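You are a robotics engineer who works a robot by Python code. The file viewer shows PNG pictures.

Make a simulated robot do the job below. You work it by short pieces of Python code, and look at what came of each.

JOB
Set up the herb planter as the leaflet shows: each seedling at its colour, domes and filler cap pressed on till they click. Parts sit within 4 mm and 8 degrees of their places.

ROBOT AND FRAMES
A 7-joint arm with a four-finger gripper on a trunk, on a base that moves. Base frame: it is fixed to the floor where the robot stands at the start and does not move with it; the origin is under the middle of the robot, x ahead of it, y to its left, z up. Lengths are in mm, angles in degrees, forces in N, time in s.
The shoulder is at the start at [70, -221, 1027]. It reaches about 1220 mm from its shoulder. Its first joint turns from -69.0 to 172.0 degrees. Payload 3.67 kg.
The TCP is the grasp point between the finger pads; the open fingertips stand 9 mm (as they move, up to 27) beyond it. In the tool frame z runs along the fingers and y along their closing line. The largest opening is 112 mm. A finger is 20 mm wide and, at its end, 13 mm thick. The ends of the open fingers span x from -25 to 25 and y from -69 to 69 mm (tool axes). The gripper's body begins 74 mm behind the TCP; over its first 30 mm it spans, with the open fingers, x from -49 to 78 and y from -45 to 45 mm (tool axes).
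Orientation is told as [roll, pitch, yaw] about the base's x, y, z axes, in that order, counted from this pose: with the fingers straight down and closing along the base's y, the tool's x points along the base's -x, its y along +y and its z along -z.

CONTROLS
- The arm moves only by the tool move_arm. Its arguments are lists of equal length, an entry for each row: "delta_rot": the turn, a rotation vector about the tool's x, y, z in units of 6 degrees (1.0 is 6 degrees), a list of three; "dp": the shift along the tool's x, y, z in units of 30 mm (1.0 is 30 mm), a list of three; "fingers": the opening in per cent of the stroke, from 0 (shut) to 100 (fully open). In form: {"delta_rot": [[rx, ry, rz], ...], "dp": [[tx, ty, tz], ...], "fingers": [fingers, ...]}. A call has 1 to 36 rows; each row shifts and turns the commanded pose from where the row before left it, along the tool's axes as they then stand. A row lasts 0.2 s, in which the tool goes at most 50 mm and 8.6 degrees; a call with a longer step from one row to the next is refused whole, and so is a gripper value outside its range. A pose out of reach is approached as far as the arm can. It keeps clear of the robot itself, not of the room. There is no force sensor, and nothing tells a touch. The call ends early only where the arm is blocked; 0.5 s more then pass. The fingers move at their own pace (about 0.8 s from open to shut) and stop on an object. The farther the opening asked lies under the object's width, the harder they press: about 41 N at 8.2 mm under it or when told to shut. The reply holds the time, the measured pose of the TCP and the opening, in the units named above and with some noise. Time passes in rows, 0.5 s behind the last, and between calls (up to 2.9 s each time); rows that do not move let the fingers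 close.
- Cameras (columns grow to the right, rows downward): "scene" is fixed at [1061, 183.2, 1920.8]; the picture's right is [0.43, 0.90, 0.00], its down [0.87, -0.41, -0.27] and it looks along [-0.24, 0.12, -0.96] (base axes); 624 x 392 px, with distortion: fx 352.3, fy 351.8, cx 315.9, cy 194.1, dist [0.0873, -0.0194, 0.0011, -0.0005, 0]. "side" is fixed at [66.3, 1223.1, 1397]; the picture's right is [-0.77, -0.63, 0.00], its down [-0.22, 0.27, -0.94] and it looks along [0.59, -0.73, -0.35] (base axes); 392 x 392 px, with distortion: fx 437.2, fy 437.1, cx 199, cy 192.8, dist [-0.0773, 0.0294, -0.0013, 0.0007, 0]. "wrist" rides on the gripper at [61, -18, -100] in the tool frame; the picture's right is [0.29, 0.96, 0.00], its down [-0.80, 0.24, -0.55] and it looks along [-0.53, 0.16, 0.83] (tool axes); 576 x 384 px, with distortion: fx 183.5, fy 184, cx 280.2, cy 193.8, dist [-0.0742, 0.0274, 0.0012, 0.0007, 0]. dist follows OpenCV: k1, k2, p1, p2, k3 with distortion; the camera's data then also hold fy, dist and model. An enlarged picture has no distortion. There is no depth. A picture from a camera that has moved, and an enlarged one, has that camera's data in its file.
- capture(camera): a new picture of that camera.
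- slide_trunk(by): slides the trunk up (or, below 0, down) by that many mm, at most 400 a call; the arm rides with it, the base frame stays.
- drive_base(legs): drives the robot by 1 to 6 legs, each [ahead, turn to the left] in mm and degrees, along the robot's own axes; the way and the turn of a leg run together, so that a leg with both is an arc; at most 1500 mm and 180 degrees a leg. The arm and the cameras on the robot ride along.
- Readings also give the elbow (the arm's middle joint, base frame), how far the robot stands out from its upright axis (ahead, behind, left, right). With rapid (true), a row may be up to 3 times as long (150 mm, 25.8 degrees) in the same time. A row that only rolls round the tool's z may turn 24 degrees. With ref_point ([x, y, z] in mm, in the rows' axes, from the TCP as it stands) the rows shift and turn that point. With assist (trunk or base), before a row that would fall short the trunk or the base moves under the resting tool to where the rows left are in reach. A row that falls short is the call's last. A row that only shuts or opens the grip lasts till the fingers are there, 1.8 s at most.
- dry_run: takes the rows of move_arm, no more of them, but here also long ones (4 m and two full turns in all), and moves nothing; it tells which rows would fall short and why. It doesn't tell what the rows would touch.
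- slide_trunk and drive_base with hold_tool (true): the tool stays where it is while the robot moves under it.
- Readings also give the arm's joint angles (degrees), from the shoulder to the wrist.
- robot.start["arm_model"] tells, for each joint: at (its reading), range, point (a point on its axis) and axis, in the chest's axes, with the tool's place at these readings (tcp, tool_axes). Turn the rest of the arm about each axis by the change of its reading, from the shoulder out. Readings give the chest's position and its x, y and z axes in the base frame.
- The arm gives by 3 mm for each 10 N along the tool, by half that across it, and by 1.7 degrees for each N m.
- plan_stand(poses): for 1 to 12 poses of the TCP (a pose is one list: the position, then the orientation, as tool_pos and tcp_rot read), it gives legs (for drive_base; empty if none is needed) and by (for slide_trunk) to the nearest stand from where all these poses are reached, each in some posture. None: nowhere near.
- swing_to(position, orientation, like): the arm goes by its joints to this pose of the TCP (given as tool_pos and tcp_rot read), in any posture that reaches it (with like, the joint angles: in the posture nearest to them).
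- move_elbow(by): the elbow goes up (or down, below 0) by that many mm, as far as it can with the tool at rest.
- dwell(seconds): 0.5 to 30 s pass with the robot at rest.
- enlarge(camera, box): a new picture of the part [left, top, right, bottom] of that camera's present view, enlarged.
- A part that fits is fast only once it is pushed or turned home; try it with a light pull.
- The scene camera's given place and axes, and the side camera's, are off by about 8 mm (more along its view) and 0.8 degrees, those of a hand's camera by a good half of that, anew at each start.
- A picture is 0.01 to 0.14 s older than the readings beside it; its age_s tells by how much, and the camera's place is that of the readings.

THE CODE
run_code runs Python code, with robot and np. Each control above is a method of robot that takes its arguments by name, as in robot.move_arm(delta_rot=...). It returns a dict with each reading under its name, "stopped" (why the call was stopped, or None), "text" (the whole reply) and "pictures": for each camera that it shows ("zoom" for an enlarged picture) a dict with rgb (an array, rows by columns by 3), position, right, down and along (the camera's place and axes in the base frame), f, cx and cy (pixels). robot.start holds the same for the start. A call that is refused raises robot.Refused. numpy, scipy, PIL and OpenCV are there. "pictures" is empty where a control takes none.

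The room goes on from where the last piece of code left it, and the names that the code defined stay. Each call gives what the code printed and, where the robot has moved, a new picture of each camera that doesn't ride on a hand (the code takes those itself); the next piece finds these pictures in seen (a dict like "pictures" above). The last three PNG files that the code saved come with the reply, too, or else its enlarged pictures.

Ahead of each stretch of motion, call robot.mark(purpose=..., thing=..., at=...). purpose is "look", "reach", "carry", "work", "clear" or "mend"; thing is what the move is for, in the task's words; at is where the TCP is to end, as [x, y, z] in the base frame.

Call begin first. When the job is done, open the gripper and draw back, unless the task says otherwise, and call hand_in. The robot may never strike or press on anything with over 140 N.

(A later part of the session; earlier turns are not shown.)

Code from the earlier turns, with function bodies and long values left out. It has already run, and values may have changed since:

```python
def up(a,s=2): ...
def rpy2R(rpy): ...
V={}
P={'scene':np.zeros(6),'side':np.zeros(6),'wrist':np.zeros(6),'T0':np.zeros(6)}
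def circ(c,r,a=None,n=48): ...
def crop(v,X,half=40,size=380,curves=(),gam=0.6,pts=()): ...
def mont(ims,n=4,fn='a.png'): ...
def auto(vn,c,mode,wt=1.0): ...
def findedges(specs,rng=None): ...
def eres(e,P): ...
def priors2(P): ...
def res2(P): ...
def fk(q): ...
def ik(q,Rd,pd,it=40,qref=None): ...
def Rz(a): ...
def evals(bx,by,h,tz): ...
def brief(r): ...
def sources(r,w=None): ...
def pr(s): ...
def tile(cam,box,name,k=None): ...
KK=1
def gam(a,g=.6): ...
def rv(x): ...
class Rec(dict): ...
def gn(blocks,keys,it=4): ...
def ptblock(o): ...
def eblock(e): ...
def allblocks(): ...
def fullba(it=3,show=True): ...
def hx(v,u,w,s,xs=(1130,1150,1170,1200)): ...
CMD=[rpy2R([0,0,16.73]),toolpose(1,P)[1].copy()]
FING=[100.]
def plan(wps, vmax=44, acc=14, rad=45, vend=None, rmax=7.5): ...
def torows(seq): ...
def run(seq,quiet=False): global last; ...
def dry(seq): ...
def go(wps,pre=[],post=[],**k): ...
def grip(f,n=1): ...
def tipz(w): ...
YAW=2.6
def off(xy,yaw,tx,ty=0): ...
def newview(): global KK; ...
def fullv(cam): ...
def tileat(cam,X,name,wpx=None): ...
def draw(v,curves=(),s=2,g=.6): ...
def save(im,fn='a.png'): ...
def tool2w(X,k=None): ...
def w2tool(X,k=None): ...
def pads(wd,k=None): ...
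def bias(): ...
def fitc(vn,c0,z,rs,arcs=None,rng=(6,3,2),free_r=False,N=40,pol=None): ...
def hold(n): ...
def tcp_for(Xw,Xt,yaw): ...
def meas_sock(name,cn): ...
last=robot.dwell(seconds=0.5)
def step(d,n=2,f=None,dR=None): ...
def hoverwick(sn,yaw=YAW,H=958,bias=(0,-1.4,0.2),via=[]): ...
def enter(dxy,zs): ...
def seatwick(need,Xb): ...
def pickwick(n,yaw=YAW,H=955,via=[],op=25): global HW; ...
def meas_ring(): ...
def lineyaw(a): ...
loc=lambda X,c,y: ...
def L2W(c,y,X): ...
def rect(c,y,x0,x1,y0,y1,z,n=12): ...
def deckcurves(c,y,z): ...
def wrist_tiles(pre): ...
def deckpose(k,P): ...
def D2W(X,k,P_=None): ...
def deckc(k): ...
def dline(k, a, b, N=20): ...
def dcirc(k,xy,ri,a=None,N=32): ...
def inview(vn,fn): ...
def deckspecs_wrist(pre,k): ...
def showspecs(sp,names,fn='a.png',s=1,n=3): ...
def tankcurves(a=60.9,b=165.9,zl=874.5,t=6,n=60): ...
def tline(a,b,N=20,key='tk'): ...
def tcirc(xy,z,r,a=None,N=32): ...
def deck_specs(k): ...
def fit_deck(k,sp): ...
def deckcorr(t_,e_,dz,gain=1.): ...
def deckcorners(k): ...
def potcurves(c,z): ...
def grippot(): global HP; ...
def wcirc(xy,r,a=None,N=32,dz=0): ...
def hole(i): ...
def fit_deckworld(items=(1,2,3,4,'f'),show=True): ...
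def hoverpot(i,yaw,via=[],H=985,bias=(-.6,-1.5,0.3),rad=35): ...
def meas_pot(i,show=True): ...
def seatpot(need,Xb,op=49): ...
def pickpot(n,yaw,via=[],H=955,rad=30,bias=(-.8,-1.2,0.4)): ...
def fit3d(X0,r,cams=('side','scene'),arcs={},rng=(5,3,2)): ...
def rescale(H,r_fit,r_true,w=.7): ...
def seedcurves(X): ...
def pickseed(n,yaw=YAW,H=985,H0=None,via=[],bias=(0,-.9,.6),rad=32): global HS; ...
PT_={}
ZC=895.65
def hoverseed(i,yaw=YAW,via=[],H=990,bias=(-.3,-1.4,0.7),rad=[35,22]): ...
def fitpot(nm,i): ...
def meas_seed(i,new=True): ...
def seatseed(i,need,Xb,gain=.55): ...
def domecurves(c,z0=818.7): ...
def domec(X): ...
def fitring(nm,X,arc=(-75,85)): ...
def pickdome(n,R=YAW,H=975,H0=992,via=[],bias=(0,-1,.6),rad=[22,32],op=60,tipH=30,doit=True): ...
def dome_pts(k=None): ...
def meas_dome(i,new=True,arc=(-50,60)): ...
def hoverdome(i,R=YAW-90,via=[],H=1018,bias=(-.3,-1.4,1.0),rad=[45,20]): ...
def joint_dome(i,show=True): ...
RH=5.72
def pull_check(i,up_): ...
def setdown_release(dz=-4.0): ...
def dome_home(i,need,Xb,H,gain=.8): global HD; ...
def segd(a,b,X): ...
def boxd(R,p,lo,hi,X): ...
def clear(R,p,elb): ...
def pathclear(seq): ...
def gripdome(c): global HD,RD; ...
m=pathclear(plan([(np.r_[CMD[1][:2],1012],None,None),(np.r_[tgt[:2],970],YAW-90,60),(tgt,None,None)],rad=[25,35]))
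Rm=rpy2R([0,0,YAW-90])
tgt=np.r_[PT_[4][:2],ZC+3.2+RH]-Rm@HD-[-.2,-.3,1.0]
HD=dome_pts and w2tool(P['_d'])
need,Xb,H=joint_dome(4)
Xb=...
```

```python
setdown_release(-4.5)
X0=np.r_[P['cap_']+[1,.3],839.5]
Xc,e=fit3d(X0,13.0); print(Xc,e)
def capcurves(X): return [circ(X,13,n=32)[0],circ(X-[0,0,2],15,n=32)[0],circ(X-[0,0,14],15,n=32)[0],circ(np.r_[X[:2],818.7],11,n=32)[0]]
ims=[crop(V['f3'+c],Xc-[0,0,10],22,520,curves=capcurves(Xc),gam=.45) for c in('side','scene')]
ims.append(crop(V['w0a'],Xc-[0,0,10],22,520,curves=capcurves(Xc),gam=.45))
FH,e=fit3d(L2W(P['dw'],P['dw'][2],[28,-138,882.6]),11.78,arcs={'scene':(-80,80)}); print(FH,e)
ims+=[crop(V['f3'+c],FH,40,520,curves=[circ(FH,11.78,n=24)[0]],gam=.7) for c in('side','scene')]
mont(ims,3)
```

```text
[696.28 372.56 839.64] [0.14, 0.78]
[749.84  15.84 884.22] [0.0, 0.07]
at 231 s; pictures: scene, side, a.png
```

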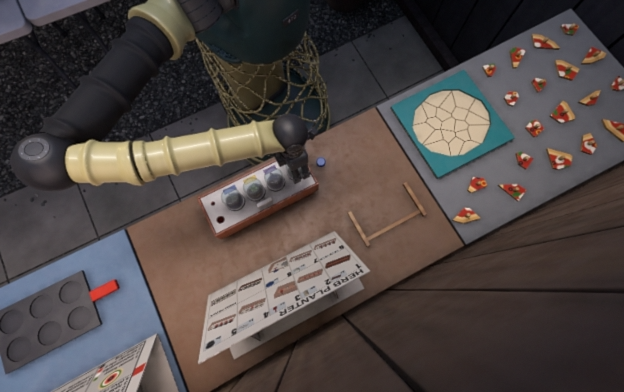

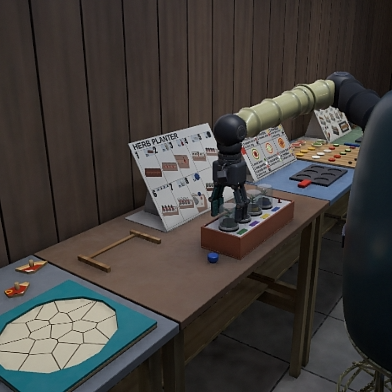

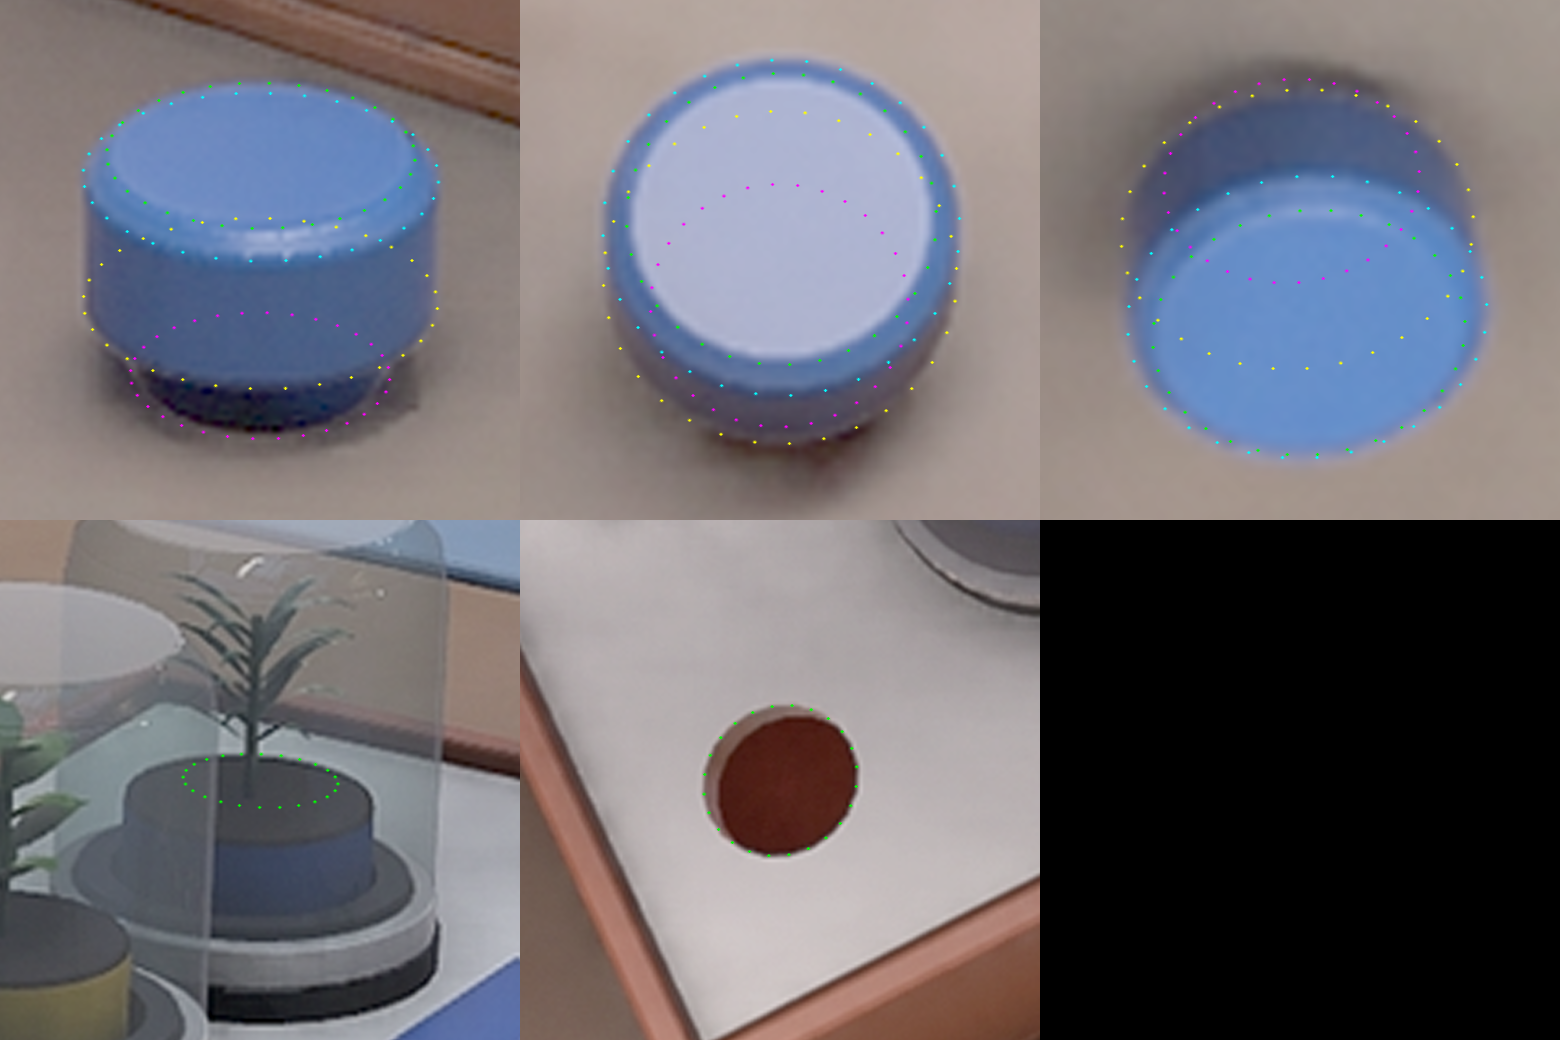

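```python
ZK=839.7; P['cap_']=Xc[:2].copy()
tgt=np.r_[P['cap_'],ZK-10+tipz(27)]-[-.3,-.5,1.0]
robot.mark(purpose='reach',thing='filler cap',at=tgt.tolist())
go([(np.r_[CMD[1][:2],1005],None,None),(np.r_[tgt[:2]+[0,2],1000],None,48),(np.r_[tgt[:2],920],None,37),(tgt,None,None)],rad=[22,35,20])
def fitcap(nm,X,arc=(-60,100),rng=(8,4,2)):
    return fitc(nm,X,[X[2]-2,X[2]-2],[15,15],[[(60,arc[1]+200)],[(-50,50)]],rng=rng,N=60)
newview(); nm='wc%d'%KK; X=np.r_[P['cap_'],ZK]; z=tileat('wrist',X,nm,110)
c,r_,e=fitc(nm,X,[ZK-2],[15],None,rng=(10,5,2),N=60); o=w2tool(np.r_[c,ZK]); print(o,e)
save(draw(z,capcurves(np.r_[c,ZK]),2))
```

```text
rows 13 t 234.3 stopped None cmd [696.58 373.06 856.08] [  0.    0.  -87.4] w 41.6 q [106.0, 53.5, 61.3, 131.9, 86.5, 72.1, 0.9] elbow [688.2, -86.8, 1227.6]
   read [ 0.82 -1.26  0.92] [ 0.   0.  -0.2]  fk [ 1.46 -1.62  0.72] [-0.03 -0.09 -0.2 ]
view 97 est-cmd [ 0.85 -1.27  0.51] [-0.02 -0.02 -0.2 ] cam [-0.31 -0.61 -0.75]
[ 0.13 -1.37 16.88] 0.39
at 234 s; pictures: scene, side, a.png
```

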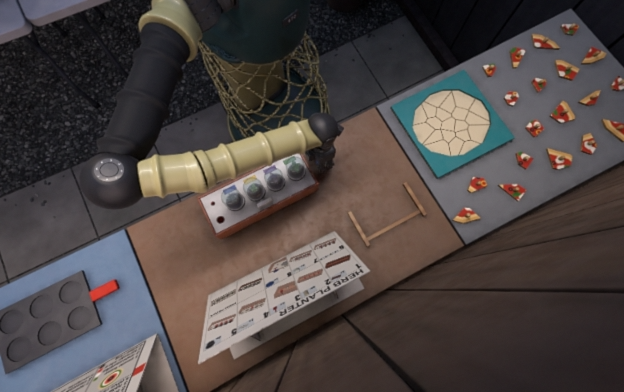

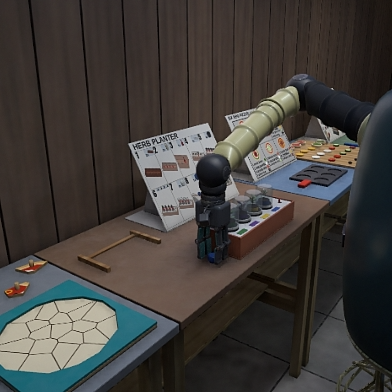

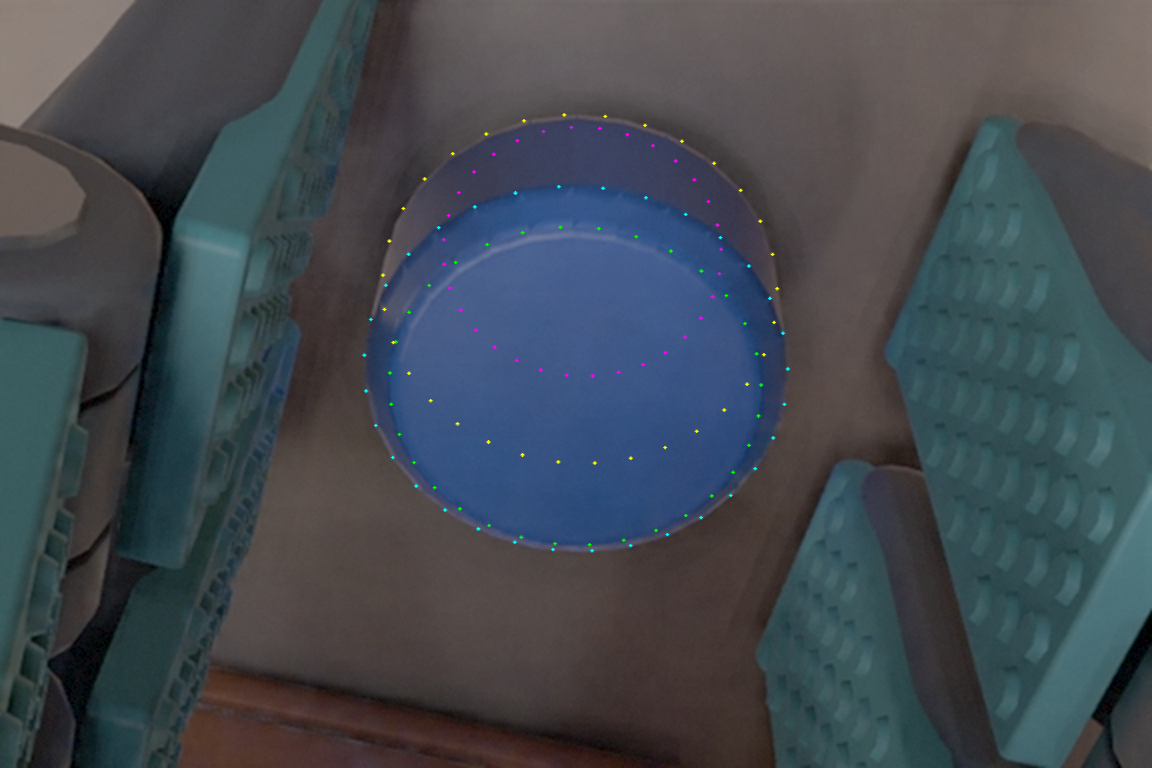

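```python
d=np.array([-0.7,0.0,0.2]); run([(CMD[1]+d,CMD[0].copy(),31)]); run(grip(14))
newview(); nm='wc%d'%KK; X=tool2w([0,0,17]); X[2]=ZK; z=tileat('wrist',X,nm,110)
def capfit(nm,X,free=False,rng=(8,4,2)): return fitc(nm,X,[X[2]-2],[15],[[(-55,75),(125,235)]],rng=rng,N=72,free_r=free)
c,r_,e=capfit(nm,X); HC=w2tool(np.r_[c,ZK]); print('in hand',HC,e,last['width']); save(draw(z,capcurves(np.r_[c,ZK]),1.5),'a.png')
FH=np.r_[fitc('f3scene',FH,[882.6],[11.78],[[(-80,80)]])[0],882.6]; print(FH,L2W(P['dw'],P['dw'][2],[28,-138,882.6]))
if np.linalg.norm(HC[:2])<1.5:
    Rm=rpy2R([0,0,YAW-90]); tgt=FH+[0,0,21+10]-Rm@HC-[0,-.8,1.0]
    robot.mark(purpose='carry',thing='filler cap',at=(tgt-[0,0,17]).tolist())
    go([(np.r_[CMD[1][:2]+[0,3],1010],None,None),(np.r_[tgt[:2]+[1,-2],1010],None,None),(tgt,None,None)],rad=[22,20],vend=(14,7))
    w=newview(); nm='wc%d'%KK; z=tileat('wrist',tool2w([6,0,35]),nm,110)
    save(draw(z,capcurves(tool2w(HC))[:3]+[circ(FH,11.78)[0]],2),'b.png'); save(draw(w,[circ(FH,11.78)[0]],2),'c.png')
```

```text
rows 1 t 235.1 stopped None cmd [695.88 373.06 856.28] [  0.    0.  -87.4] w 35.0 q [106.0, 53.5, 61.4, 132.1, 86.6, 72.1, 1.1] elbow [688.2, -86.8, 1227.6]
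   read [ 0.22 -2.26  1.72] [ 0.   0.  -0.2]  fk [ 0.05 -1.04  1.29] [ 0.05  0.   -0.23]
rows 1 t 235.7 stopped None cmd [695.88 373.06 856.28] [  0.    0.  -87.4] w 27.9 q [106.0, 53.6, 61.3, 132.0, 86.5, 72.1, 1.0] elbow [683.9, -86.4, 1228.1]
   read [ 0.52 -2.66  1.52] [ 0.   0.  -0.2]  fk [ 1.34 -2.08  0.56] [-0.   -0.05 -0.3 ]
view 98 est-cmd [ 0.72 -1.92  0.8 ] [ 0.02 -0.01 -0.25] cam [-0.12 -0.13 -0.16]
in hand [ 0.02 -0.06 17.38] 0.57 27.9
[749.38  15.58 882.6 ] [749.67  15.96 882.6 ]
rows 21 t 240.5 stopped None cmd [749.44  16.36 929.98] [  0.    0.  -87.4] w 27.5 q [121.6, 97.6, 60.8, 125.4, 88.0, 94.0, -46.9] elbow [387.6, -300.2, 1120.9]
   read [ 0.86 -2.46  3.22] [ 0.1  0.  -0.2]  fk [-0.23 -0.91  1.77] [ 0.08 -0.06 -0.22]
view 99 est-cmd [-0.23 -1.58  1.99] [ 0.08 -0.03 -0.2 ] cam [-2.39 -1.14 -0.02]
at 241 s; pictures: scene, side, a.png, b.png, c.png
```

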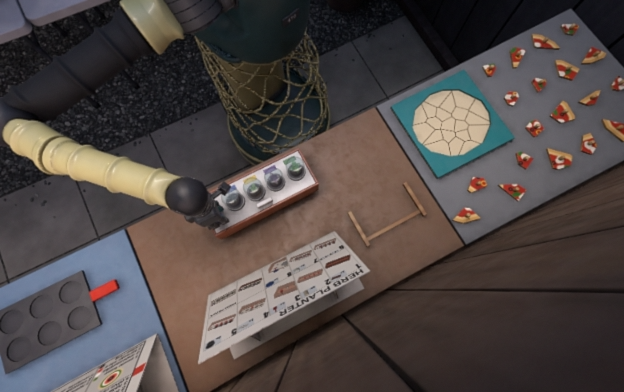

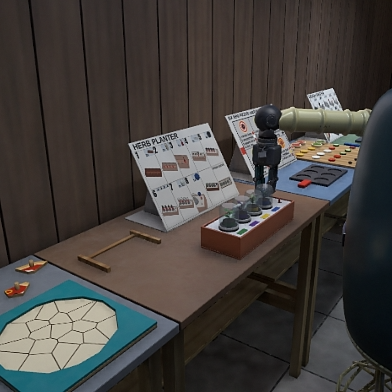

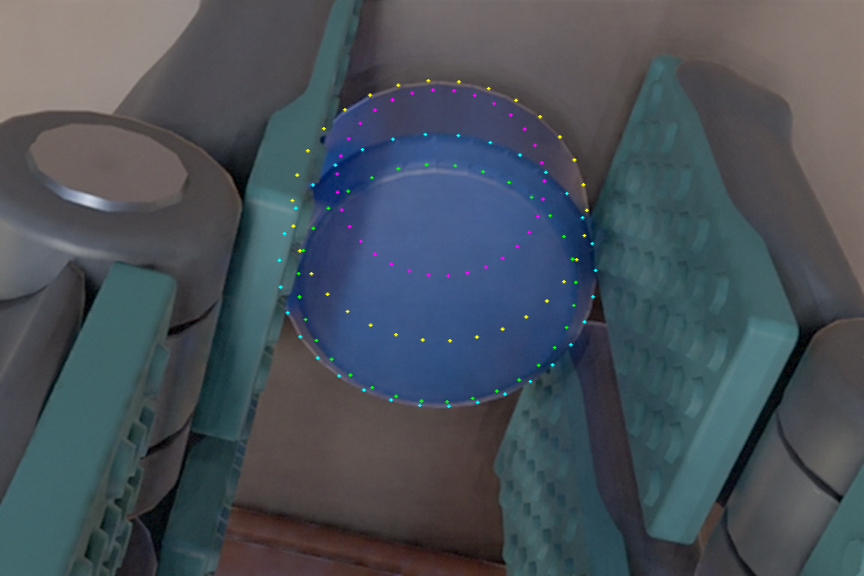

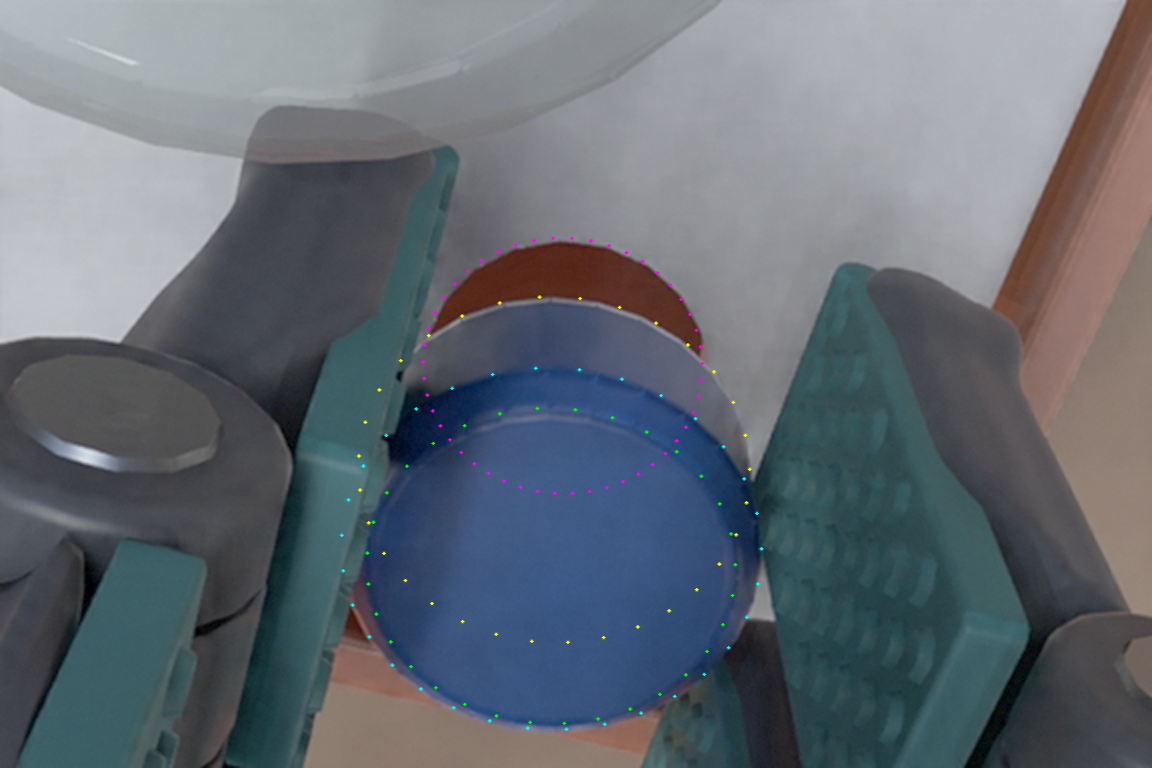

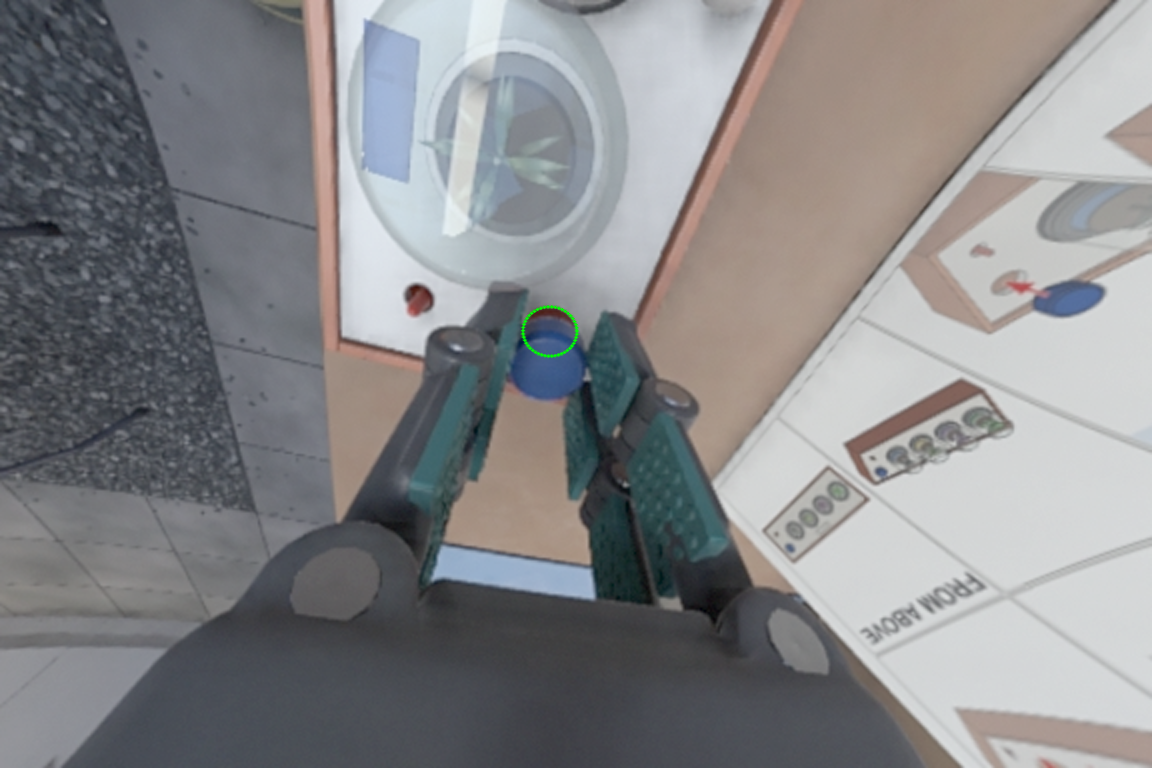

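```python
nm='wc%d'%KK
ch,_,e=fitc(nm,FH,[882.6],[11.78],[[(-55,60)]],rng=(5,3,2),N=90); print('hole',ch,e)
HS_=L2W(P['dw'],P['dw'][2],[-28,-138,882.6])
def refs():
    n2='wch%d'%KK; tileat('wrist',HS_,n2,96); a,_,e=fitc(n2,HS_,[882.6],[6.29],[[(-100,100)]],rng=(9,5,3,2),N=60)
    n3='wcd%d'%KK; X=np.r_[718.1,76.5,893.6]; tileat('wrist',X,n3,150); b,r_,e2=fitc(n3,X,[893.6],[28.32],None,rng=(6,3,2),N=72,free_r=True)
    print('refs',a,e,b,r_,e2); return a,b
a0,b0=refs(); Xt=tool2w(HC); c,_,e=capfit(nm,Xt,rng=(4,2)); print('slip',c-Xt[:2]); HC=w2tool(np.r_[c,Xt[2]])
Xb=tool2w(HC+[0,0,21]); need=ch-Xb[:2]; print(Xb,'need',need, 'by small hole',a0+Rz(2.69)[:2,:2]@[56,0]-Xb[:2])
tz=tile('wrist',[365,175,525,300],'leaf'); save(np.rot90(up(tz['rgb'],2),2).copy(),'c.png')
run([(CMD[1]+[need[0]*.6,need[1]*.6,(882.6+1.6-Xb[2])*f],CMD[0].copy(),FING[0]) for f in(.3,.75,1)])
def meas_cap():
    newview(); a,b=refs(); Xb=tool2w(HC+[0,0,21]); nm='wc%d'%KK; z=tileat('wrist',tool2w([6,0,35]),nm,110); Xt=tool2w(HC); c,_,e=capfit(nm,Xt,rng=(4,2))
    h=ch+((a-a0)+(b-b0))/2; print('shift',a-a0,b-b0,'bottom',Xb,'slip',c-Xt[:2],'need',h-Xb[:2])
    zs=tileat('side',np.r_[h,890],'tmp'); save(np.hstack([draw(z,capcurves(Xt)[:3]+[circ(np.r_[h,882.6],11.78)[0]],1.5),crop(zs,np.r_[h,890],45,576)]),'b.png'); return h-Xb[:2],Xb
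need,Xb=meas_cap()
```

```text
hole [749.69  15.33] 0.3
refs [693.55  12.78] 0.38 [717.87  75.75] [28.07] 0.46
slip [-0.02 -0.02]
[749.15  14.84 893.59] need [0.54 0.49] by small hole [0.34 0.57]
rows 3 t 241.5 stopped None cmd [749.76  16.65 920.59] [  0.    0.  -87.4] w 27.5 q [121.2, 97.5, 60.0, 125.5, 87.4, 93.0, -46.7] elbow [387.6, -300.2, 1120.9]
   read [-1.06 -1.55  1.51] [ 0.1  0.  -0.2]  fk [-0.87  0.62  2.33] [ 0.06 -0.03 -0.22]
view 100 est-cmd [-1.4  -0.62  1.83] [ 0.07 -0.02 -0.25] cam [-3.14 -1.22  1.48]
refs [692.95  12.73] 0.4 [717.34  75.73] [28.1] 0.13
shift [-0.6  -0.05] [-0.53 -0.02] bottom [748.29  16.09 884.04] slip [ 0.06 -0.07] need [ 0.83 -0.8 ]
at 242 s; pictures: scene, side, c.png, b.png
```

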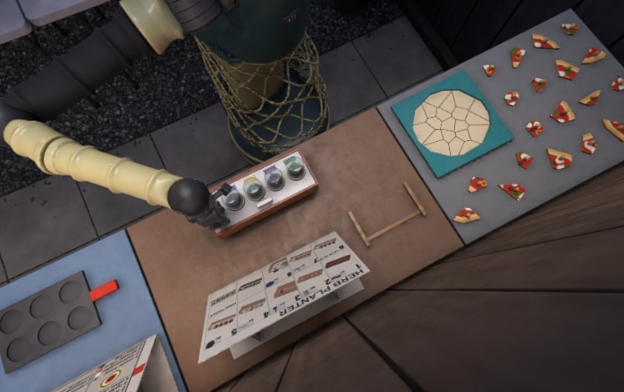

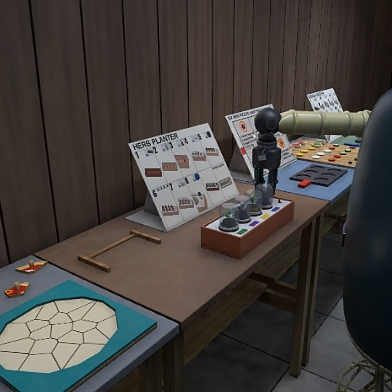

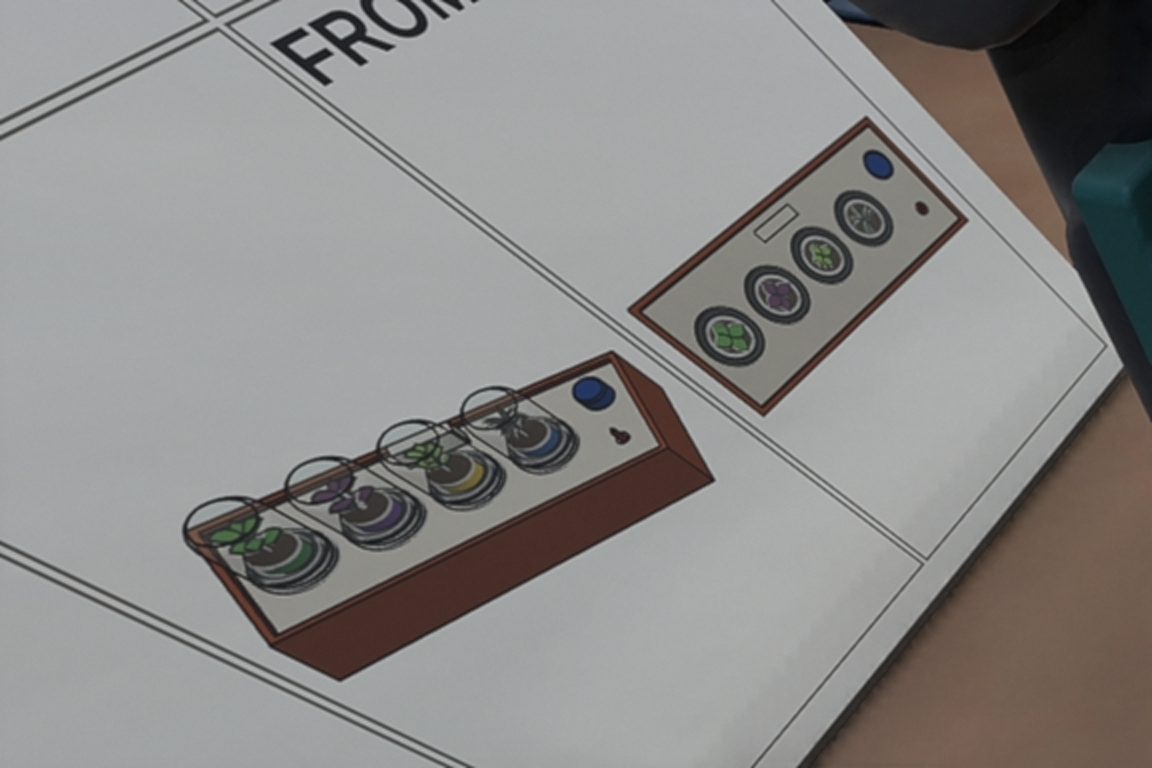

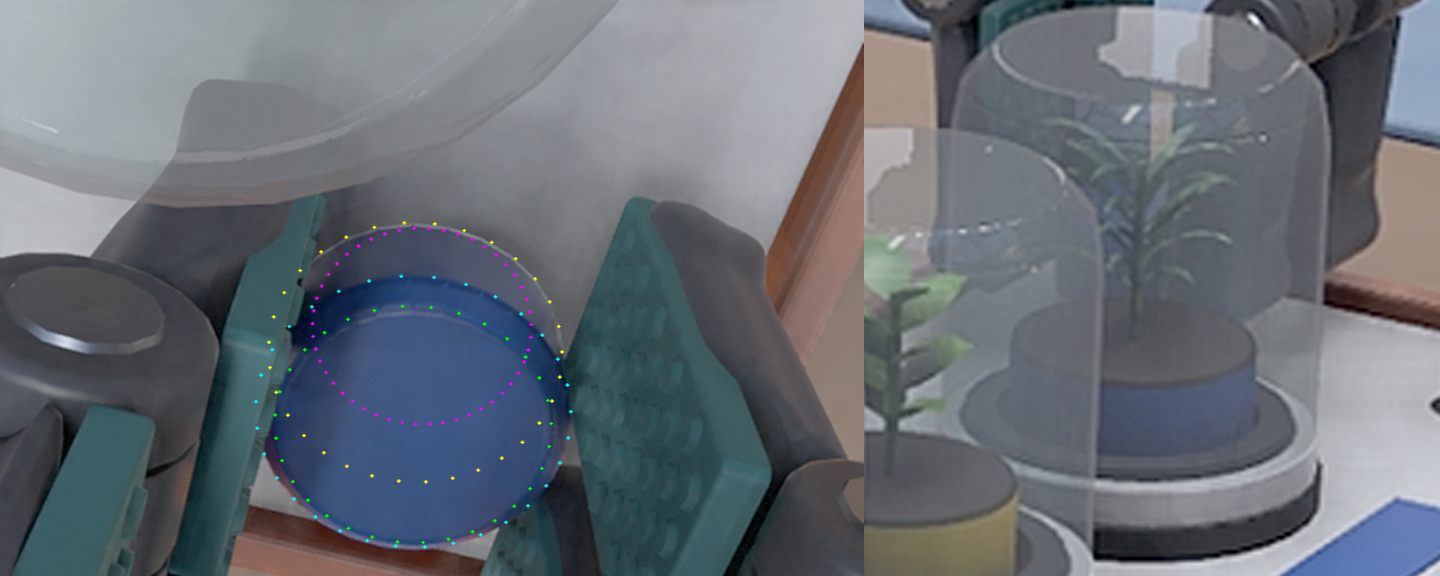

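```python
enter([0.5,-0.45],[0.4,2.2,5.2,8.4]); need,Xb=meas_cap()
```

```text
rows 4 t 242.6 stopped None cmd [750.26  16.2  912.19] [  0.    0.  -87.4] w 27.5 q [120.8, 97.4, 59.4, 125.3, 86.8, 92.2, -46.8] elbow [386.9, -302.8, 1119.9]
   read [ 0.24 -0.6   3.41] [ 0.  -0.1 -0.2]  fk [-0.36  0.31  3.69] [-0.05 -0.07 -0.22]
view 101 est-cmd [-0.41  0.03  3.43] [-0.05 -0.09 -0.22] cam [-1.8   0.73  2.95]
refs [693.37  13.33] 0.25 [717.64  76.14] [27.98] 0.3
shift [-0.18  0.55] [-0.22  0.38] bottom [749.83  16.21 877.24] slip [0.   0.01] need [-0.34 -0.41]
at 243 s; pictures: scene, side, b.png
```

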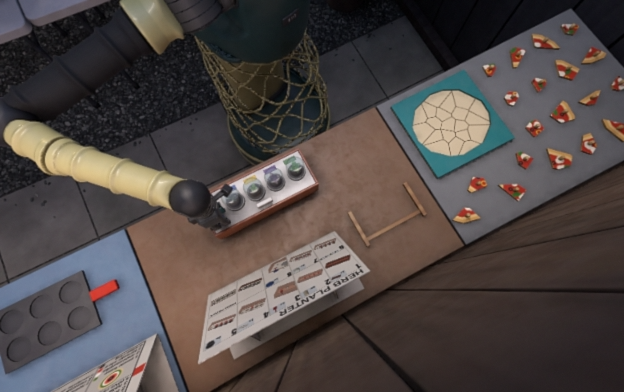

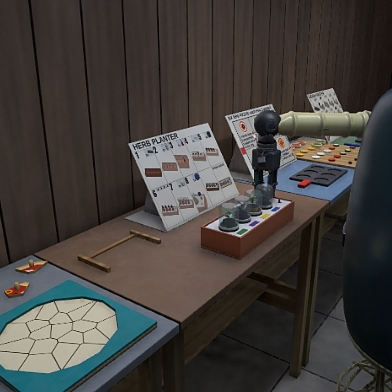

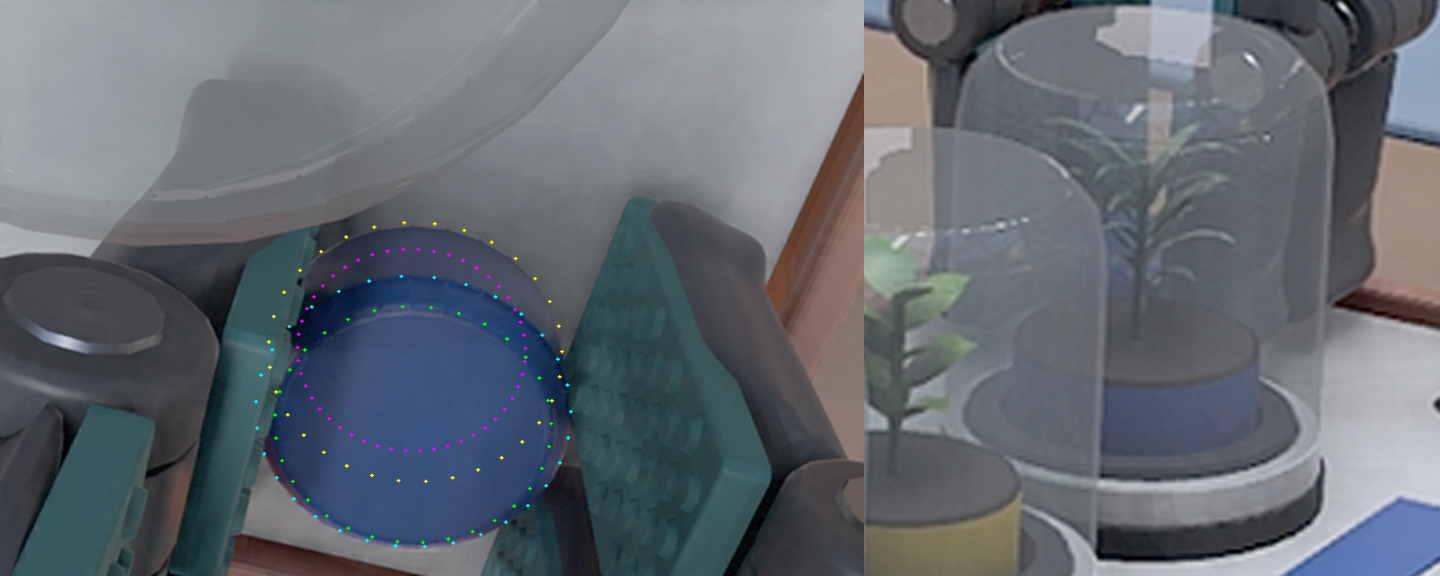

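```python
robot.mark(purpose='work',thing='filler cap',at=(CMD[1]+[0,0,-2]).tolist())
enter([-0.15,-0.2],[2.5,5,7.5]); need,Xb=meas_cap(); k_pressed=KK
zz=tileat('scene',FH,'capsc0'); save(crop(zz,FH,50,600),'c.png')
```

```text
rows 3 t 243.3 stopped None cmd [750.11  16.   904.69] [  0.    0.  -87.4] w 27.5 q [120.7, 97.4, 59.3, 125.1, 86.8, 92.0, -46.9] elbow [386.9, -302.8, 1119.9]
   read [ 0.49 -0.6  10.01] [ 0.   0.  -0.2]  fk [ 0.23 -0.13 10.26] [-0.   -0.06 -0.32]
view 102 est-cmd [-0.12 -0.03  9.81] [-0.02 -0.03 -0.24] cam [-2.03  1.31  8.48]
refs [693.93  13.41] 0.28 [718.21  76.07] [27.98] 0.3
shift [0.38 0.63] [0.34 0.32] bottom [749.93  15.97 876.12] slip [0. 0.] need [ 0.12 -0.16]
at 243 s; pictures: scene, side, b.png, c.png
```

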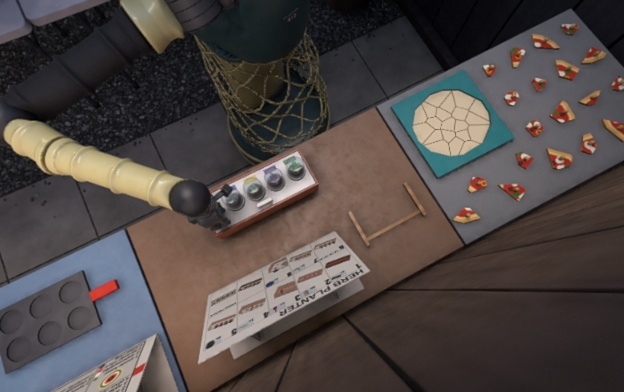

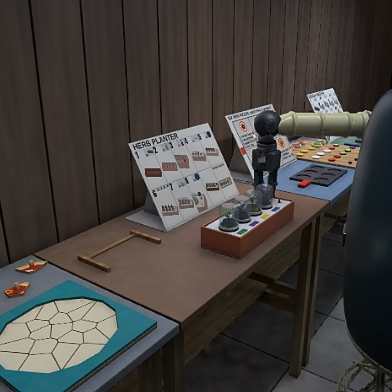

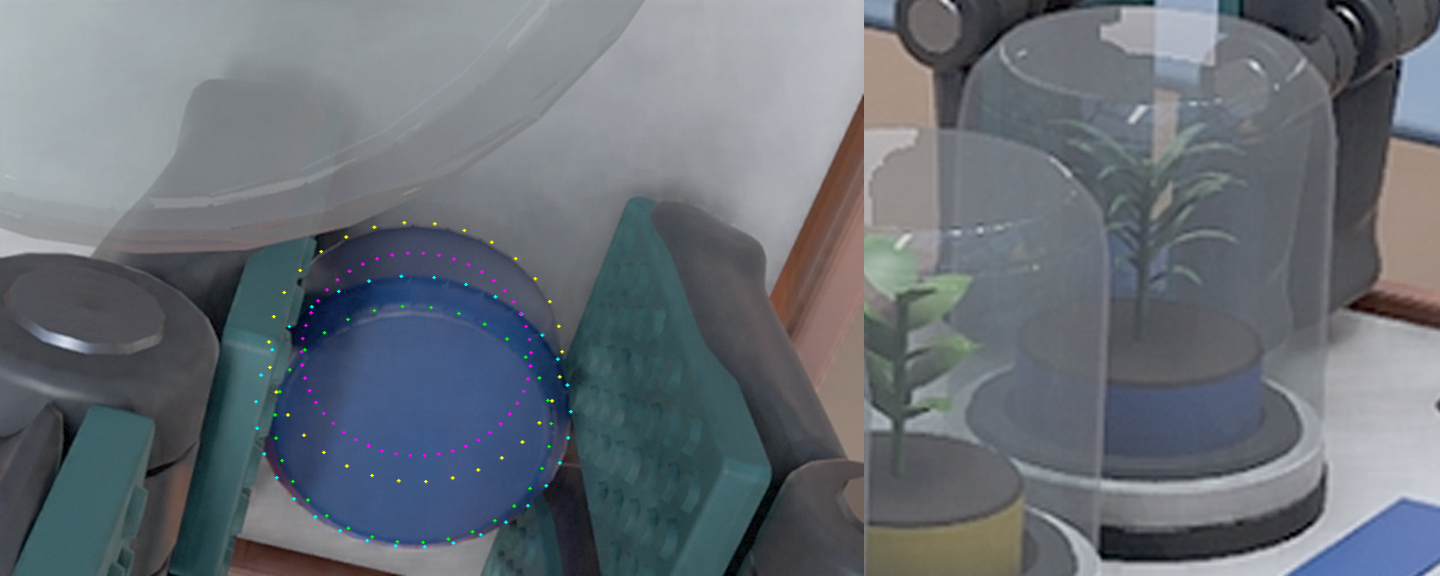

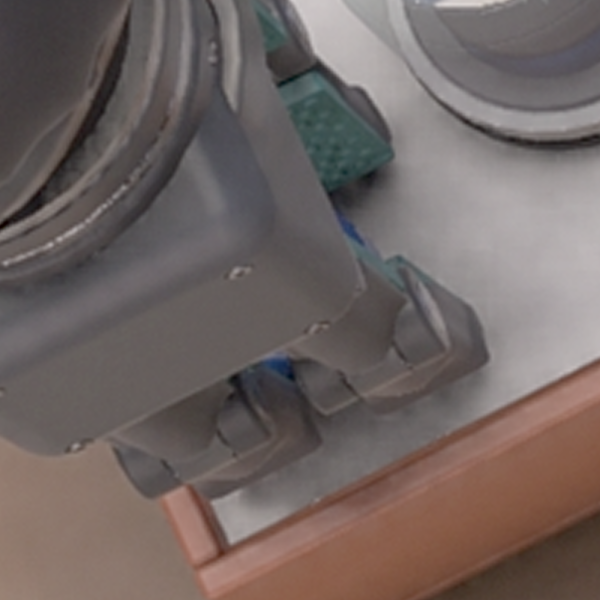

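```python
def deck_in_hand(tag):
    # small hole and dome ring as seen from the hand, at a fixed depth in the tool frame
    n2='dih'+tag; tile('wrist',[170,110,266,174],n2); return V[n2]['rgb']
im0=deck_in_hand('0'); s0=tileat('side',L2W(P['dw'],P['dw'][2],[-20,-150,884]),'cps0')
run(step([0,0,12.4],2)); newview()
im1=deck_in_hand('1'); s1=tileat('side',L2W(P['dw'],P['dw'][2],[-20,-150,884]),'cps1')
X=L2W(P['dw'],P['dw'][2],[-30,-150,884])
save(np.vstack([np.hstack([im0,im1]),np.hstack([crop(s0,X,30,576),crop(s1,X,30,576)])]),'a.png'); print(tool2w(HC+[0,0,21]))
```

```text
rows 2 t 244.2 stopped None cmd [750.11  16.   917.09] [  0.    0.  -87.4] w 27.5 q [121.0, 97.5, 59.5, 125.4, 86.8, 92.6, -46.7] elbow [388.2, -298.2, 1118.7]
   read [-0.81 -0.6  -0.09] [-0.2  -0.01 -0.3 ]  fk [ 0.18 -0.58  1.23] [-0.21 -0.05 -0.3 ]
view 103 est-cmd [-0.94 -0.6   0.15] [-0.25 -0.01 -0.29] cam [-3.46 -0.6  -1.53]
[749.1   15.25 878.86]
at 244 s; pictures: scene, side, a.png
```

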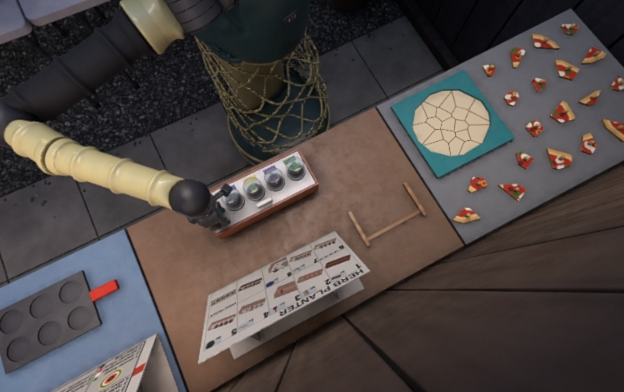

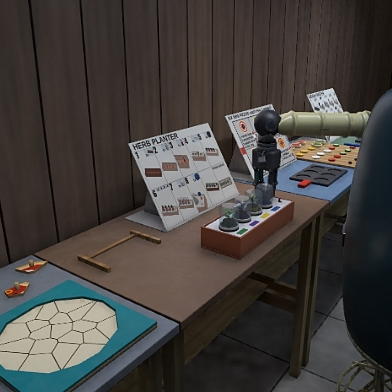

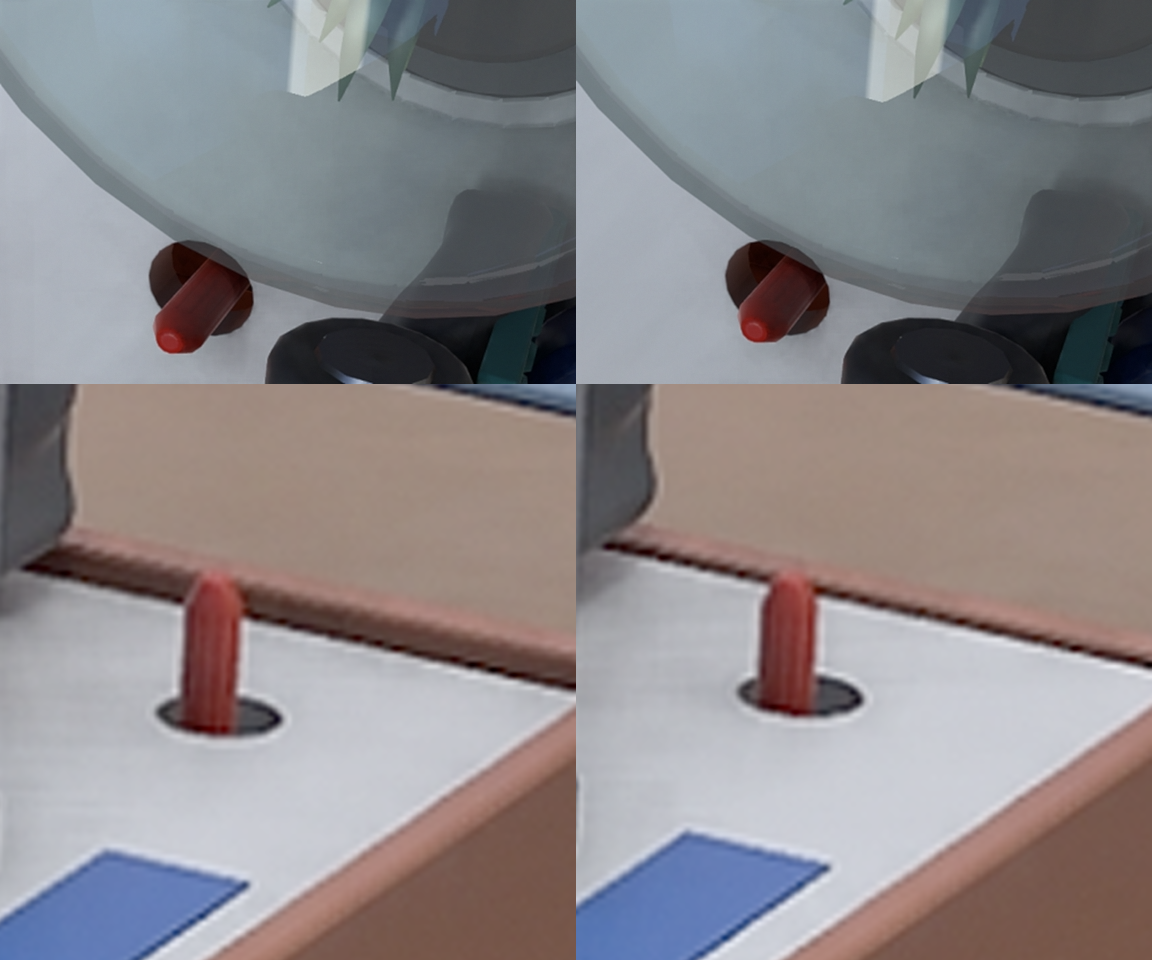

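```python
run(step([0,0,-6.0],2))
end=np.array([620,-90,1060.])
robot.mark(purpose='clear',thing='filler cap',at=end.tolist())
run(grip(30))
go([(np.r_[CMD[1][:2]+[1,-2],1015],None,32),(end,None,100)],rad=25)
newview()
zs=tile('side',[195,170,300,275],'fin_s'); save(up(gam(zs['rgb'],.75),3),'a.png')
zc=tile('scene',[190,140,330,245],'fin_c'); save(up(gam(zc['rgb'],.85),2),'b.png')
```

```text
rows 2 t 244.7 stopped None cmd [750.11  16.   911.09] [  0.    0.  -87.4] w 27.5 q [120.9, 97.4, 59.2, 125.1, 86.9, 92.1, -47.0] elbow [385.2, -301.5, 1121.4]
   read [-0.81 -2.2   3.31] [ 0.   0.  -0.2]  fk [ 0.35 -1.3   3.57] [ 0.07  0.02 -0.22]
rows 1 t 245.6 stopped None cmd [750.11  16.   911.09] [  0.    0.  -87.4] w 33.7 q [120.8, 97.4, 59.0, 125.2, 86.7, 91.9, -47.0] elbow [385.2, -301.5, 1121.4]
   read [-0.21 -0.7   0.61] [ 0.1  0.  -0.2]  fk [ 0.31 -1.6   1.21] [ 0.02  0.07 -0.09]
rows 12 t 248.4 stopped None cmd [ 620.  -90. 1060.] [  0.    0.  -87.4] w 110.1 q [108.9, 114.4, 94.8, 131.2, 98.9, 111.7, -57.5] elbow [235.3, -313.2, 1096.7]
   read [-0.6 -1.   0.1] [ 0.  -0.1 -0.2]  fk [-1.24 -1.13  0.53] [-0.05  0.   -0.23]
view 104 est-cmd [-1.28 -0.9   0.14] [-0.03 -0.01 -0.19] cam [-2.72 -0.24 -0.58]
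at 248 s; pictures: scene, side, a.png, b.png
```

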